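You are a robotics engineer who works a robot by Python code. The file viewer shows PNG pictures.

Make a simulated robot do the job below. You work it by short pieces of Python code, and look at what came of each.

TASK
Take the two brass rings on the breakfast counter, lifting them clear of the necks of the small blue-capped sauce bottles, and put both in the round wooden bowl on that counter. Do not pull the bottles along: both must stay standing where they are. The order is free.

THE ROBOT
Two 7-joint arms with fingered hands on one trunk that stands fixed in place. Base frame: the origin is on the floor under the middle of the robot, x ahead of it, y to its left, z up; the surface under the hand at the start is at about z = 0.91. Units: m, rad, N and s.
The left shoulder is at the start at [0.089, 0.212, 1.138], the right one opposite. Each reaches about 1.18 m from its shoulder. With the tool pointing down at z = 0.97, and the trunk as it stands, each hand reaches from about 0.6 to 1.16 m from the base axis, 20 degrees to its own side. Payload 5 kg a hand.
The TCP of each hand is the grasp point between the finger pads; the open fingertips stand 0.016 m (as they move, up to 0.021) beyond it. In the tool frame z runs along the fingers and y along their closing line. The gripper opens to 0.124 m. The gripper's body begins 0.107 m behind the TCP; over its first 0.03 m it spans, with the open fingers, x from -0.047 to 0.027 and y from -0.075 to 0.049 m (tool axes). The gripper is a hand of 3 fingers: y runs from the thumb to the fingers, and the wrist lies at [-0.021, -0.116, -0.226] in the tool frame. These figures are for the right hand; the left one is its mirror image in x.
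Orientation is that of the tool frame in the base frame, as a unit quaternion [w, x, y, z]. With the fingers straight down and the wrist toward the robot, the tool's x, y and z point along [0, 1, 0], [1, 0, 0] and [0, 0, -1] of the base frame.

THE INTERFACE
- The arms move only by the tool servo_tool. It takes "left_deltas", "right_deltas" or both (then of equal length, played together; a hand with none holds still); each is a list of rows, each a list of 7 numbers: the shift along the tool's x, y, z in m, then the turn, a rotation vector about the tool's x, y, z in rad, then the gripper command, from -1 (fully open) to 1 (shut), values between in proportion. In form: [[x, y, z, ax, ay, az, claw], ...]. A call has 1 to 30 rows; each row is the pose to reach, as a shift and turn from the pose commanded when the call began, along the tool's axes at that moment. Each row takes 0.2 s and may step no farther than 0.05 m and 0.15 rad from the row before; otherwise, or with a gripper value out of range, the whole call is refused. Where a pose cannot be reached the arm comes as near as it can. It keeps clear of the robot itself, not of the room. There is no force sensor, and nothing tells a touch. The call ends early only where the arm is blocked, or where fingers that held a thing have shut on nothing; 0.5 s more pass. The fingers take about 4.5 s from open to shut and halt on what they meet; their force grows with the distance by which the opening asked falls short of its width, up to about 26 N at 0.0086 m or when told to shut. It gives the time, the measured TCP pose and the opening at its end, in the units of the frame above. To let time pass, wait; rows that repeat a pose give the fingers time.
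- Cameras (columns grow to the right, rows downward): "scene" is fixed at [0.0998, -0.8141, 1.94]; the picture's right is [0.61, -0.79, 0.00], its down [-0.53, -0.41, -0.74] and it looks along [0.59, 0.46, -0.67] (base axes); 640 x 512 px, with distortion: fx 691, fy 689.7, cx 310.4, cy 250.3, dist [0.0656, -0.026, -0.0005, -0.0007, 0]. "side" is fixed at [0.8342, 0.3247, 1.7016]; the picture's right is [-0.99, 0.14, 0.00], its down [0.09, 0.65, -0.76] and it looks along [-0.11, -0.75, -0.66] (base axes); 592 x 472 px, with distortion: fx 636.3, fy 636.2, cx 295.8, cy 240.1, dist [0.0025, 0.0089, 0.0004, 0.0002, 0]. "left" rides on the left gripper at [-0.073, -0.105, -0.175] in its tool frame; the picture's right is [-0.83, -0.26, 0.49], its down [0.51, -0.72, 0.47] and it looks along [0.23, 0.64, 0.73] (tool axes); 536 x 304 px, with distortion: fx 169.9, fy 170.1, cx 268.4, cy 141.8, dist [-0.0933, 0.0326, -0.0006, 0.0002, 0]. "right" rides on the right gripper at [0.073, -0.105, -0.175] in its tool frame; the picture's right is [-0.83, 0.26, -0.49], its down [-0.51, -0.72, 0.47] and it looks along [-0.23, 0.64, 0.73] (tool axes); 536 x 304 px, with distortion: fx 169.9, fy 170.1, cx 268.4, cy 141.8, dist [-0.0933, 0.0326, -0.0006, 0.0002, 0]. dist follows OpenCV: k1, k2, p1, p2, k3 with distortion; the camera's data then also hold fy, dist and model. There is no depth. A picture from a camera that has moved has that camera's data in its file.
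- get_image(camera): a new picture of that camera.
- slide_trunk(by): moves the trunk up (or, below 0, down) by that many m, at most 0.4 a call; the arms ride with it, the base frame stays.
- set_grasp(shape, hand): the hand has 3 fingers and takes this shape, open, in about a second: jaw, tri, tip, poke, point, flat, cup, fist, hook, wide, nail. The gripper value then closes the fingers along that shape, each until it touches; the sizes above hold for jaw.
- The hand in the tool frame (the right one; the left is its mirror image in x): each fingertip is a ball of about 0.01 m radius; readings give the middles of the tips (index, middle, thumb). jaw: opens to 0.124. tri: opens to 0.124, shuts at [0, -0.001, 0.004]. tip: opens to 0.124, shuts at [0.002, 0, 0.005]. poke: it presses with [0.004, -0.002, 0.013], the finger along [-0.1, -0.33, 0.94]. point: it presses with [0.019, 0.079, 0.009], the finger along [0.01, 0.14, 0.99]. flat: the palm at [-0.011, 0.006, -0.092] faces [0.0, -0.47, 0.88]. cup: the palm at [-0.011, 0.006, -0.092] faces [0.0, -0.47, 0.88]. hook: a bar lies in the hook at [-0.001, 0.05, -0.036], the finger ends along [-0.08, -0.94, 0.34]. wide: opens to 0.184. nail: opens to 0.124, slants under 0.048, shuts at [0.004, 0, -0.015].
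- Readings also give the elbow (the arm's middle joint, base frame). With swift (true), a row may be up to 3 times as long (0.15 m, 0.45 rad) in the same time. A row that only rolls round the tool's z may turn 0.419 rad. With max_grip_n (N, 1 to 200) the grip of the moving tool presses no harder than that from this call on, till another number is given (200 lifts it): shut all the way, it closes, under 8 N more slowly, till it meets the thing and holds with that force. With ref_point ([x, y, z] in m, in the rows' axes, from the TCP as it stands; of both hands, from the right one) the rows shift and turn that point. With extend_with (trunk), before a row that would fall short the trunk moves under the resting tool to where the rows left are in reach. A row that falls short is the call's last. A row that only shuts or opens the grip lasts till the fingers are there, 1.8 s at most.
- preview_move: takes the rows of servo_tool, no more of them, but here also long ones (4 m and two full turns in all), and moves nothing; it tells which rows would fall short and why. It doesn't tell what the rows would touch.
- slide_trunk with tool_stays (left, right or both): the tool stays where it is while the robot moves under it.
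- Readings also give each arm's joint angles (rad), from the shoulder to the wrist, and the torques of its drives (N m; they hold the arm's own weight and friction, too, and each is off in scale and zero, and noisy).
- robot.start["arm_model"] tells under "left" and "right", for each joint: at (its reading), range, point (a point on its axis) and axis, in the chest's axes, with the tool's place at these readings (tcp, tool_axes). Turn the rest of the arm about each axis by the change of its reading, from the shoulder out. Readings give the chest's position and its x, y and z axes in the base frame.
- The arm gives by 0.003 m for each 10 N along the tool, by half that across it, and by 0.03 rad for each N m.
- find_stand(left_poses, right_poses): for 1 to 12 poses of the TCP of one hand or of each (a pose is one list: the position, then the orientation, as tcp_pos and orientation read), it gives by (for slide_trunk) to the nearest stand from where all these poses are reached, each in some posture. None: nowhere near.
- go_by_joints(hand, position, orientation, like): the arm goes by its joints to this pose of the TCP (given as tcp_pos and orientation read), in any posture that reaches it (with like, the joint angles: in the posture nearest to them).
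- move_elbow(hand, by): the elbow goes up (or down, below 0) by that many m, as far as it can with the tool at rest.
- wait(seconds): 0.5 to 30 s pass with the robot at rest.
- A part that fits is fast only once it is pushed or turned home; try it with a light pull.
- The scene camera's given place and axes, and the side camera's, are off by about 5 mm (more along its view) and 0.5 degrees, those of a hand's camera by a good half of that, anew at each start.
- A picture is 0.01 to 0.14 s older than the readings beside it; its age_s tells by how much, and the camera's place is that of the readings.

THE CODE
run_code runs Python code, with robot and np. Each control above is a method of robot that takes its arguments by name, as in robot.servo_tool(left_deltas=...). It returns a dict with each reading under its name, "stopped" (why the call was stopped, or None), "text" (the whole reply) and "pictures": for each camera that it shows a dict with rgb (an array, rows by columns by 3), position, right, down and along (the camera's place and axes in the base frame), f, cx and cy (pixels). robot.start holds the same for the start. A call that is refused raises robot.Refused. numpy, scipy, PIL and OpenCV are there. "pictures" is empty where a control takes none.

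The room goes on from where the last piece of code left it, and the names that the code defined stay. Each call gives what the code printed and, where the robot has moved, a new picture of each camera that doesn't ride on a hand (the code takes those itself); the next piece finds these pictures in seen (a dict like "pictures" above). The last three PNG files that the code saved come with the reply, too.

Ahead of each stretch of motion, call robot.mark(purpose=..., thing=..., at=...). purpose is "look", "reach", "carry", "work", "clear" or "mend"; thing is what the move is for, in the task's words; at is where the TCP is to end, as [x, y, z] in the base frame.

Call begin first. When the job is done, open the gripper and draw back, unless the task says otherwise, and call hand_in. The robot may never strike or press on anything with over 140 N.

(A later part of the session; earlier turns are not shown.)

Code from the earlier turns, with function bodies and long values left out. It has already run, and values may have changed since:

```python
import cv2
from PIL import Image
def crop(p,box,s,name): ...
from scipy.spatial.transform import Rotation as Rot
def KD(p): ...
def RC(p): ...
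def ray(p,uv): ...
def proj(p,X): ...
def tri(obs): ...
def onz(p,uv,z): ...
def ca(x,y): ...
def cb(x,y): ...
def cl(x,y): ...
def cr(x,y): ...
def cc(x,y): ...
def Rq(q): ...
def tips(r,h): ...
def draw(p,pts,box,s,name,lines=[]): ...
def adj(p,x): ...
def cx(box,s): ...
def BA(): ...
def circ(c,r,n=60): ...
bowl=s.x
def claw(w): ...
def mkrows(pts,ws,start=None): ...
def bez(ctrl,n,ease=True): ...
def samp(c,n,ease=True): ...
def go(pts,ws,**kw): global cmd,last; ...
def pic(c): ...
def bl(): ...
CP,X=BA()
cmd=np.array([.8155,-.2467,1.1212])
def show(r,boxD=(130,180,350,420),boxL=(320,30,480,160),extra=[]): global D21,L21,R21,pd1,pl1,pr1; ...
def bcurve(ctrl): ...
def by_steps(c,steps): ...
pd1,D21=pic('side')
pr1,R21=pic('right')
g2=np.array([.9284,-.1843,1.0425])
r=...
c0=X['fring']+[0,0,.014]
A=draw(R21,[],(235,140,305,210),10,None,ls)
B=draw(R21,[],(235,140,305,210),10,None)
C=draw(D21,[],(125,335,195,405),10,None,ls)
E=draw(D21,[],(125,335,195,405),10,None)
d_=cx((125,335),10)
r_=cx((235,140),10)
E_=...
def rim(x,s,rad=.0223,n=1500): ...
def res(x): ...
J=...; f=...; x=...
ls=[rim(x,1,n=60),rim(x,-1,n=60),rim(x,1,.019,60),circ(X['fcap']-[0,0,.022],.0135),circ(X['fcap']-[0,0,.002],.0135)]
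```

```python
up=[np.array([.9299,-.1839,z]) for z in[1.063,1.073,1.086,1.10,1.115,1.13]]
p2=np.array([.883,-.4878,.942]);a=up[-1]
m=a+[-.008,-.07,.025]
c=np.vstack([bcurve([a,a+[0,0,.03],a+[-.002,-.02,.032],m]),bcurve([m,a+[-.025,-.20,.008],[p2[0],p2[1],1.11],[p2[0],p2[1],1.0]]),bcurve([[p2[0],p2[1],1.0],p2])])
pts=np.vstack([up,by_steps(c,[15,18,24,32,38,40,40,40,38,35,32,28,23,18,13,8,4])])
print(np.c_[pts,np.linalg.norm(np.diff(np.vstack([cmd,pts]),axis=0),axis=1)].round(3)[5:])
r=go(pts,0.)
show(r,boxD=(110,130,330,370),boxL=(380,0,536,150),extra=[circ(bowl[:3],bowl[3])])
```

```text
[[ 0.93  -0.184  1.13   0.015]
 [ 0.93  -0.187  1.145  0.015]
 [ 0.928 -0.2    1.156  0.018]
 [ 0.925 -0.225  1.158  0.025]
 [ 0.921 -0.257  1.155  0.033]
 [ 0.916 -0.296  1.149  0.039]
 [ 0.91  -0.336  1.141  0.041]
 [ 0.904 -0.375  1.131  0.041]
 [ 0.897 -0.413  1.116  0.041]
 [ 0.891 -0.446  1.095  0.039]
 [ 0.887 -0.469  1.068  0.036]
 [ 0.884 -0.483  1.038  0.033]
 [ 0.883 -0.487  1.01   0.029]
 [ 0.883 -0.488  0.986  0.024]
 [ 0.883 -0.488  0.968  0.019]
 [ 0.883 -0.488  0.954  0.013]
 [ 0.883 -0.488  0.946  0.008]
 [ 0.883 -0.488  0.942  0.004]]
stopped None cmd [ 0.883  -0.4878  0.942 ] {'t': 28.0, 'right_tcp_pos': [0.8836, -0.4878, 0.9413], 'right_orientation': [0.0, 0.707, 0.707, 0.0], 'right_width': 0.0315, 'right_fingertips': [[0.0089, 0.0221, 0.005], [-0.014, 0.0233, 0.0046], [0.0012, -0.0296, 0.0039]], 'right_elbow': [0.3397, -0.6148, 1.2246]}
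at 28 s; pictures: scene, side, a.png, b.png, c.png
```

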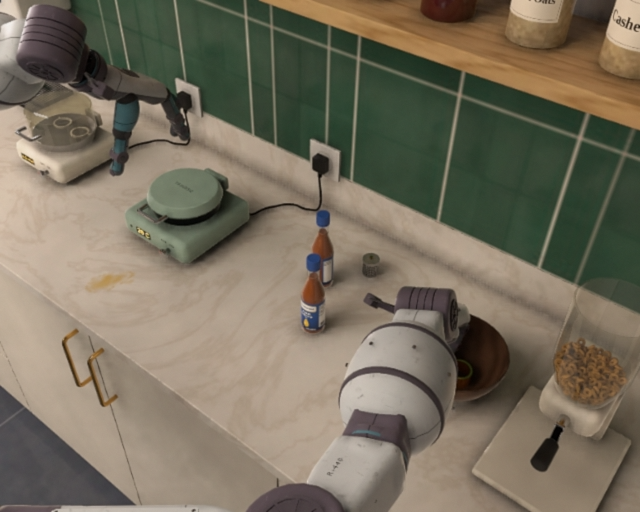

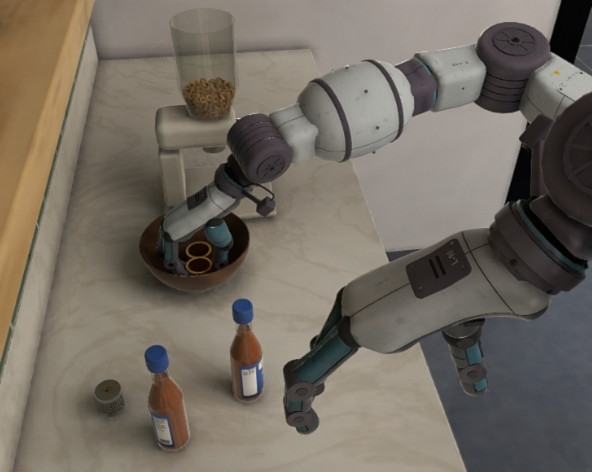

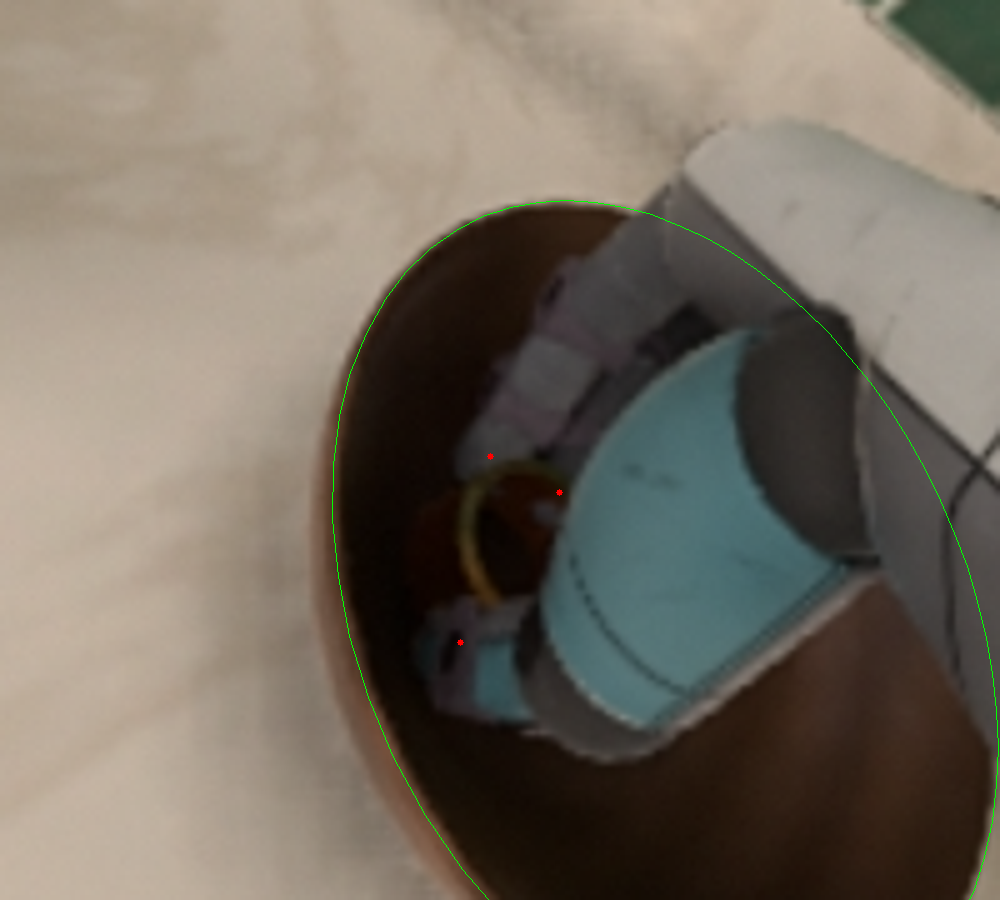

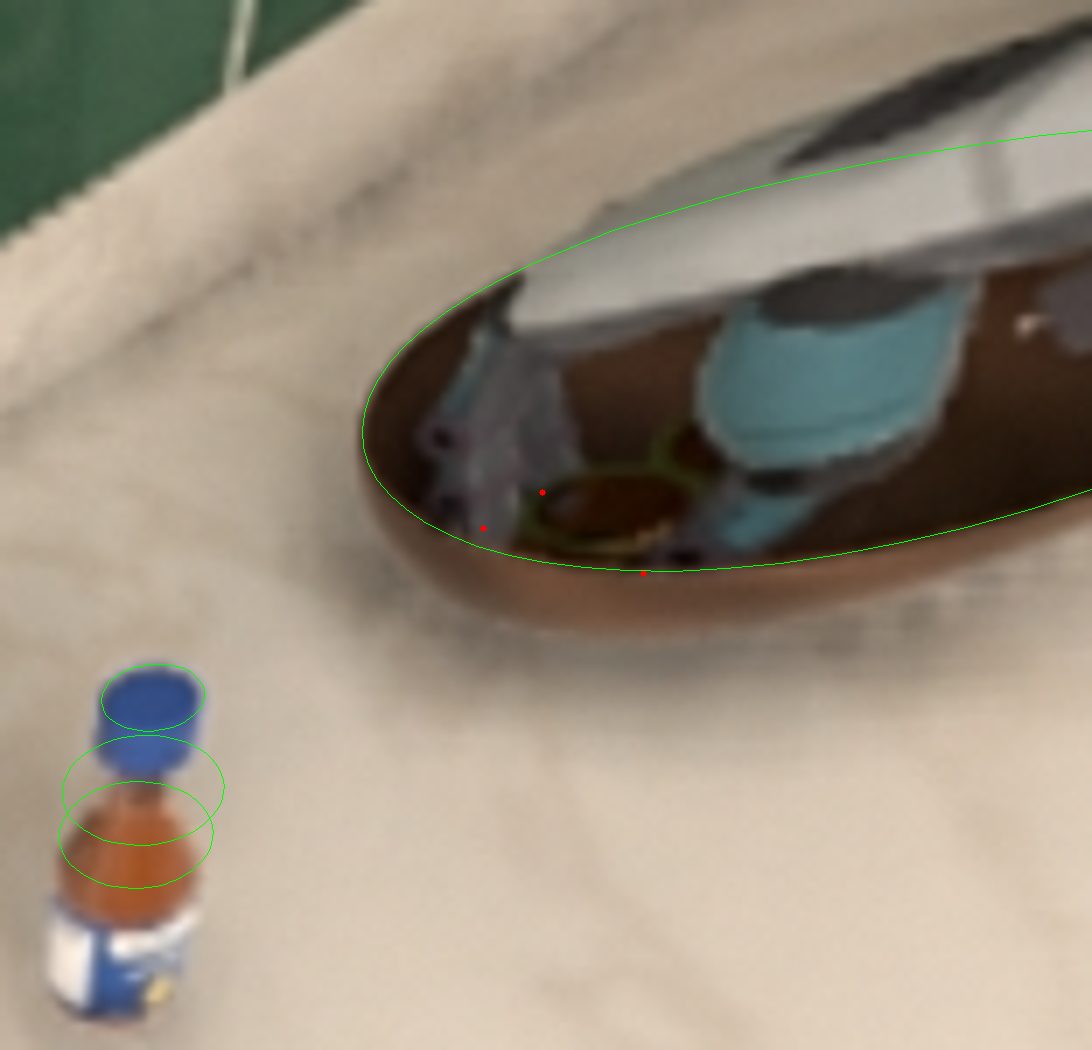

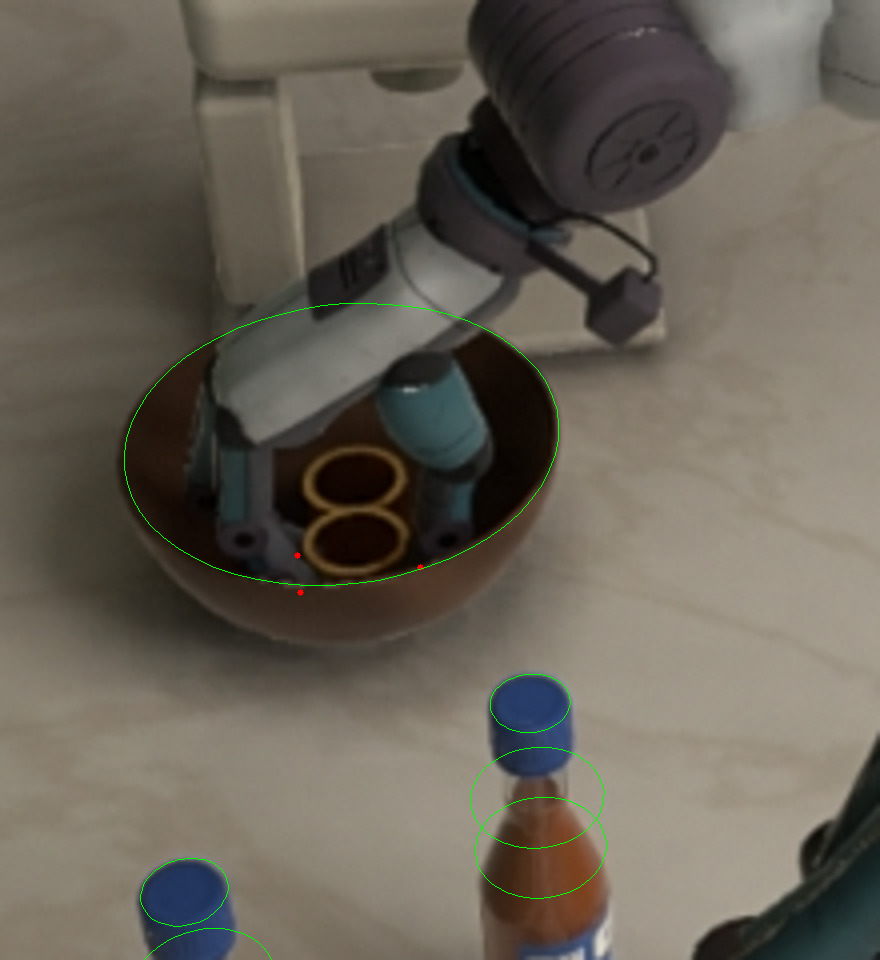

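```python
end=np.array([.70,-.49,1.17])
robot.mark(purpose='clear',thing='second brass ring in the wooden bowl',at=list(map(float,end)))
a=p2+[0,0,.062]
pts=np.vstack([[p2,p2+[0,0,.006],p2+[0,0,.018],p2+[0,0,.038],a],by_steps(bcurve([a,a+[0,0,.09],end+[.08,0,-.03],end]),[28,32,36,38,38,35,30,22,13,6])])
ws=np.r_[[.05,.05,.05,.054,.06],np.linspace(.067,.124,10)]
r=go(pts,ws)
pd1,D21=pic('side');ps1,S21=pic('scene');pr1,R21=pic('right')
ls=[circ(X['fcap'],.013),circ(X['ncap'],.013),circ(bowl[:3],bowl[3])]
draw(D21,[],(80,190,300,470),4,'a.png',ls);draw(R21,[],(60,0,360,200),4,'b.png',ls)
```

```text
stopped None cmd [ 0.7  -0.49  1.17] {'t': 32.5, 'right_tcp_pos': [0.7006, -0.4904, 1.1694], 'right_orientation': [0.001, 0.708, 0.706, 0.0], 'right_width': 0.1112, 'right_fingertips': [[0.0081, 0.0632, 0.0043], [-0.0162, 0.0646, 0.0048], [-0.0003, -0.0667, 0.0045]], 'right_elbow': [0.2013, -0.6695, 1.2348]}
at 33 s; pictures: scene, side, a.png, b.png
```

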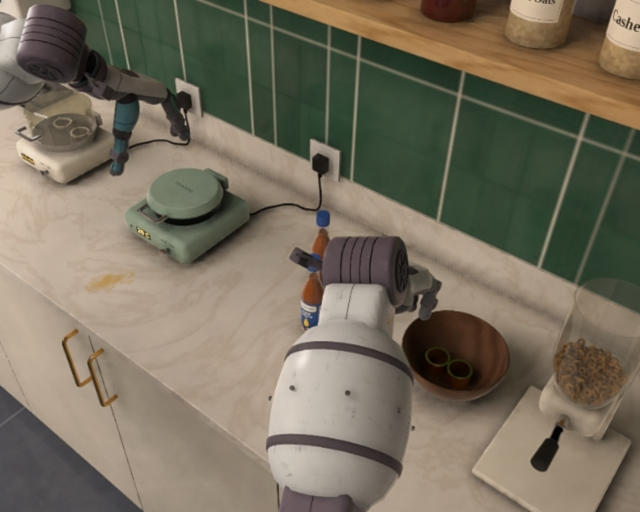

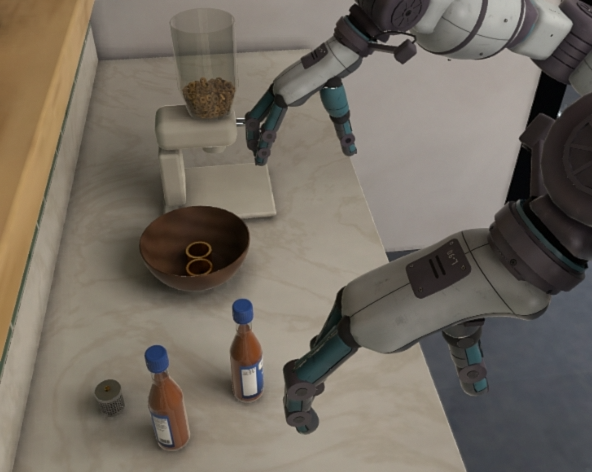

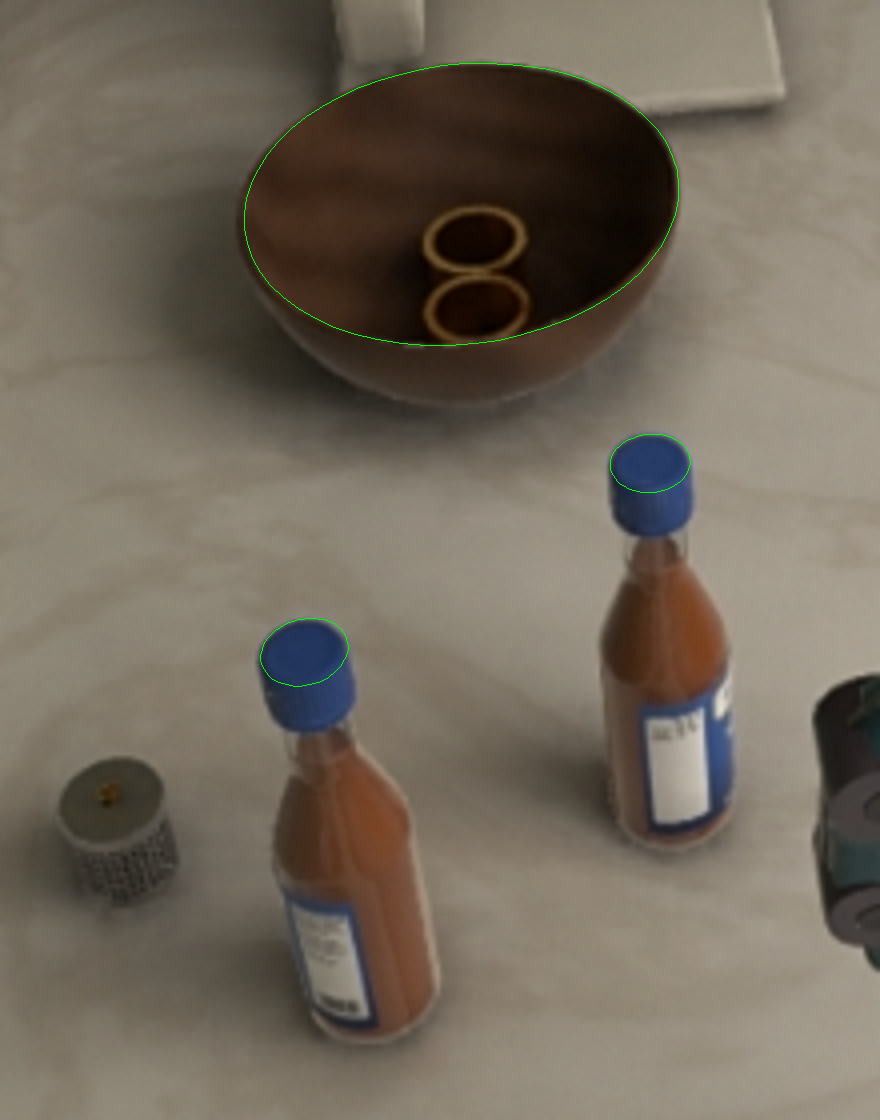

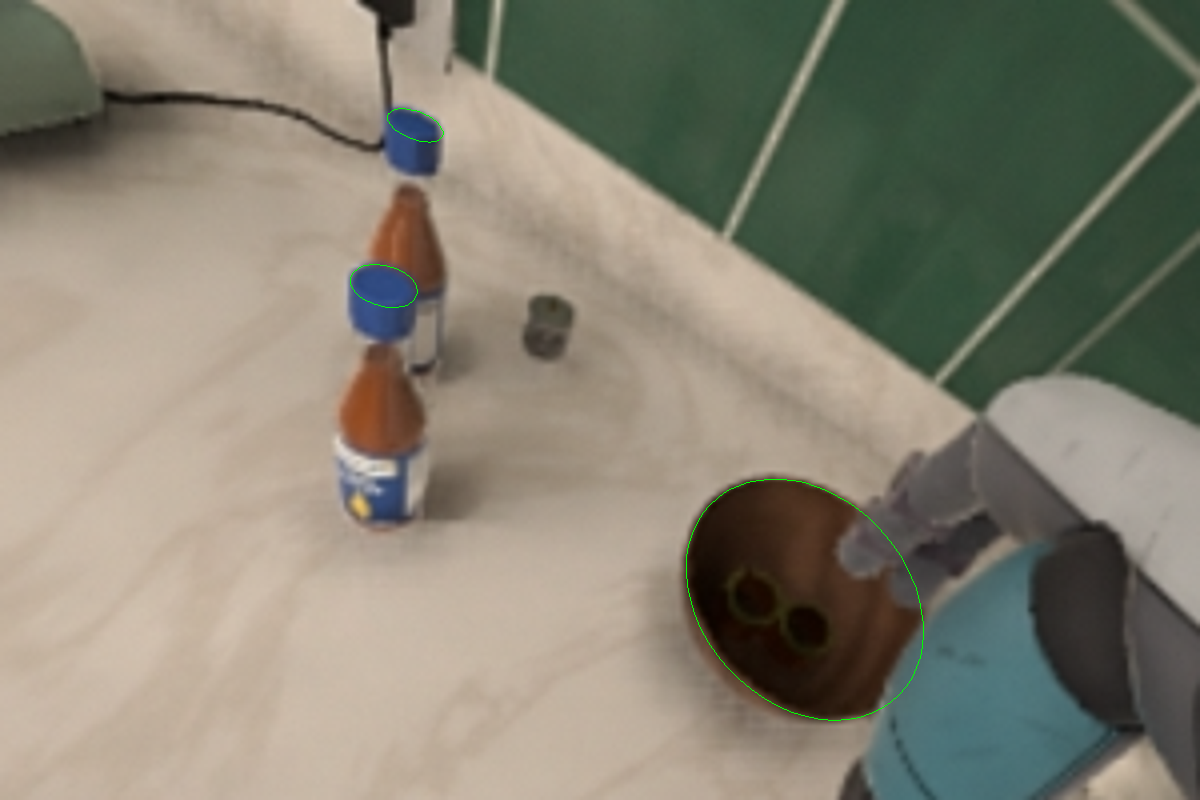

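Request:
hand_in()

```text
Handed in.
```

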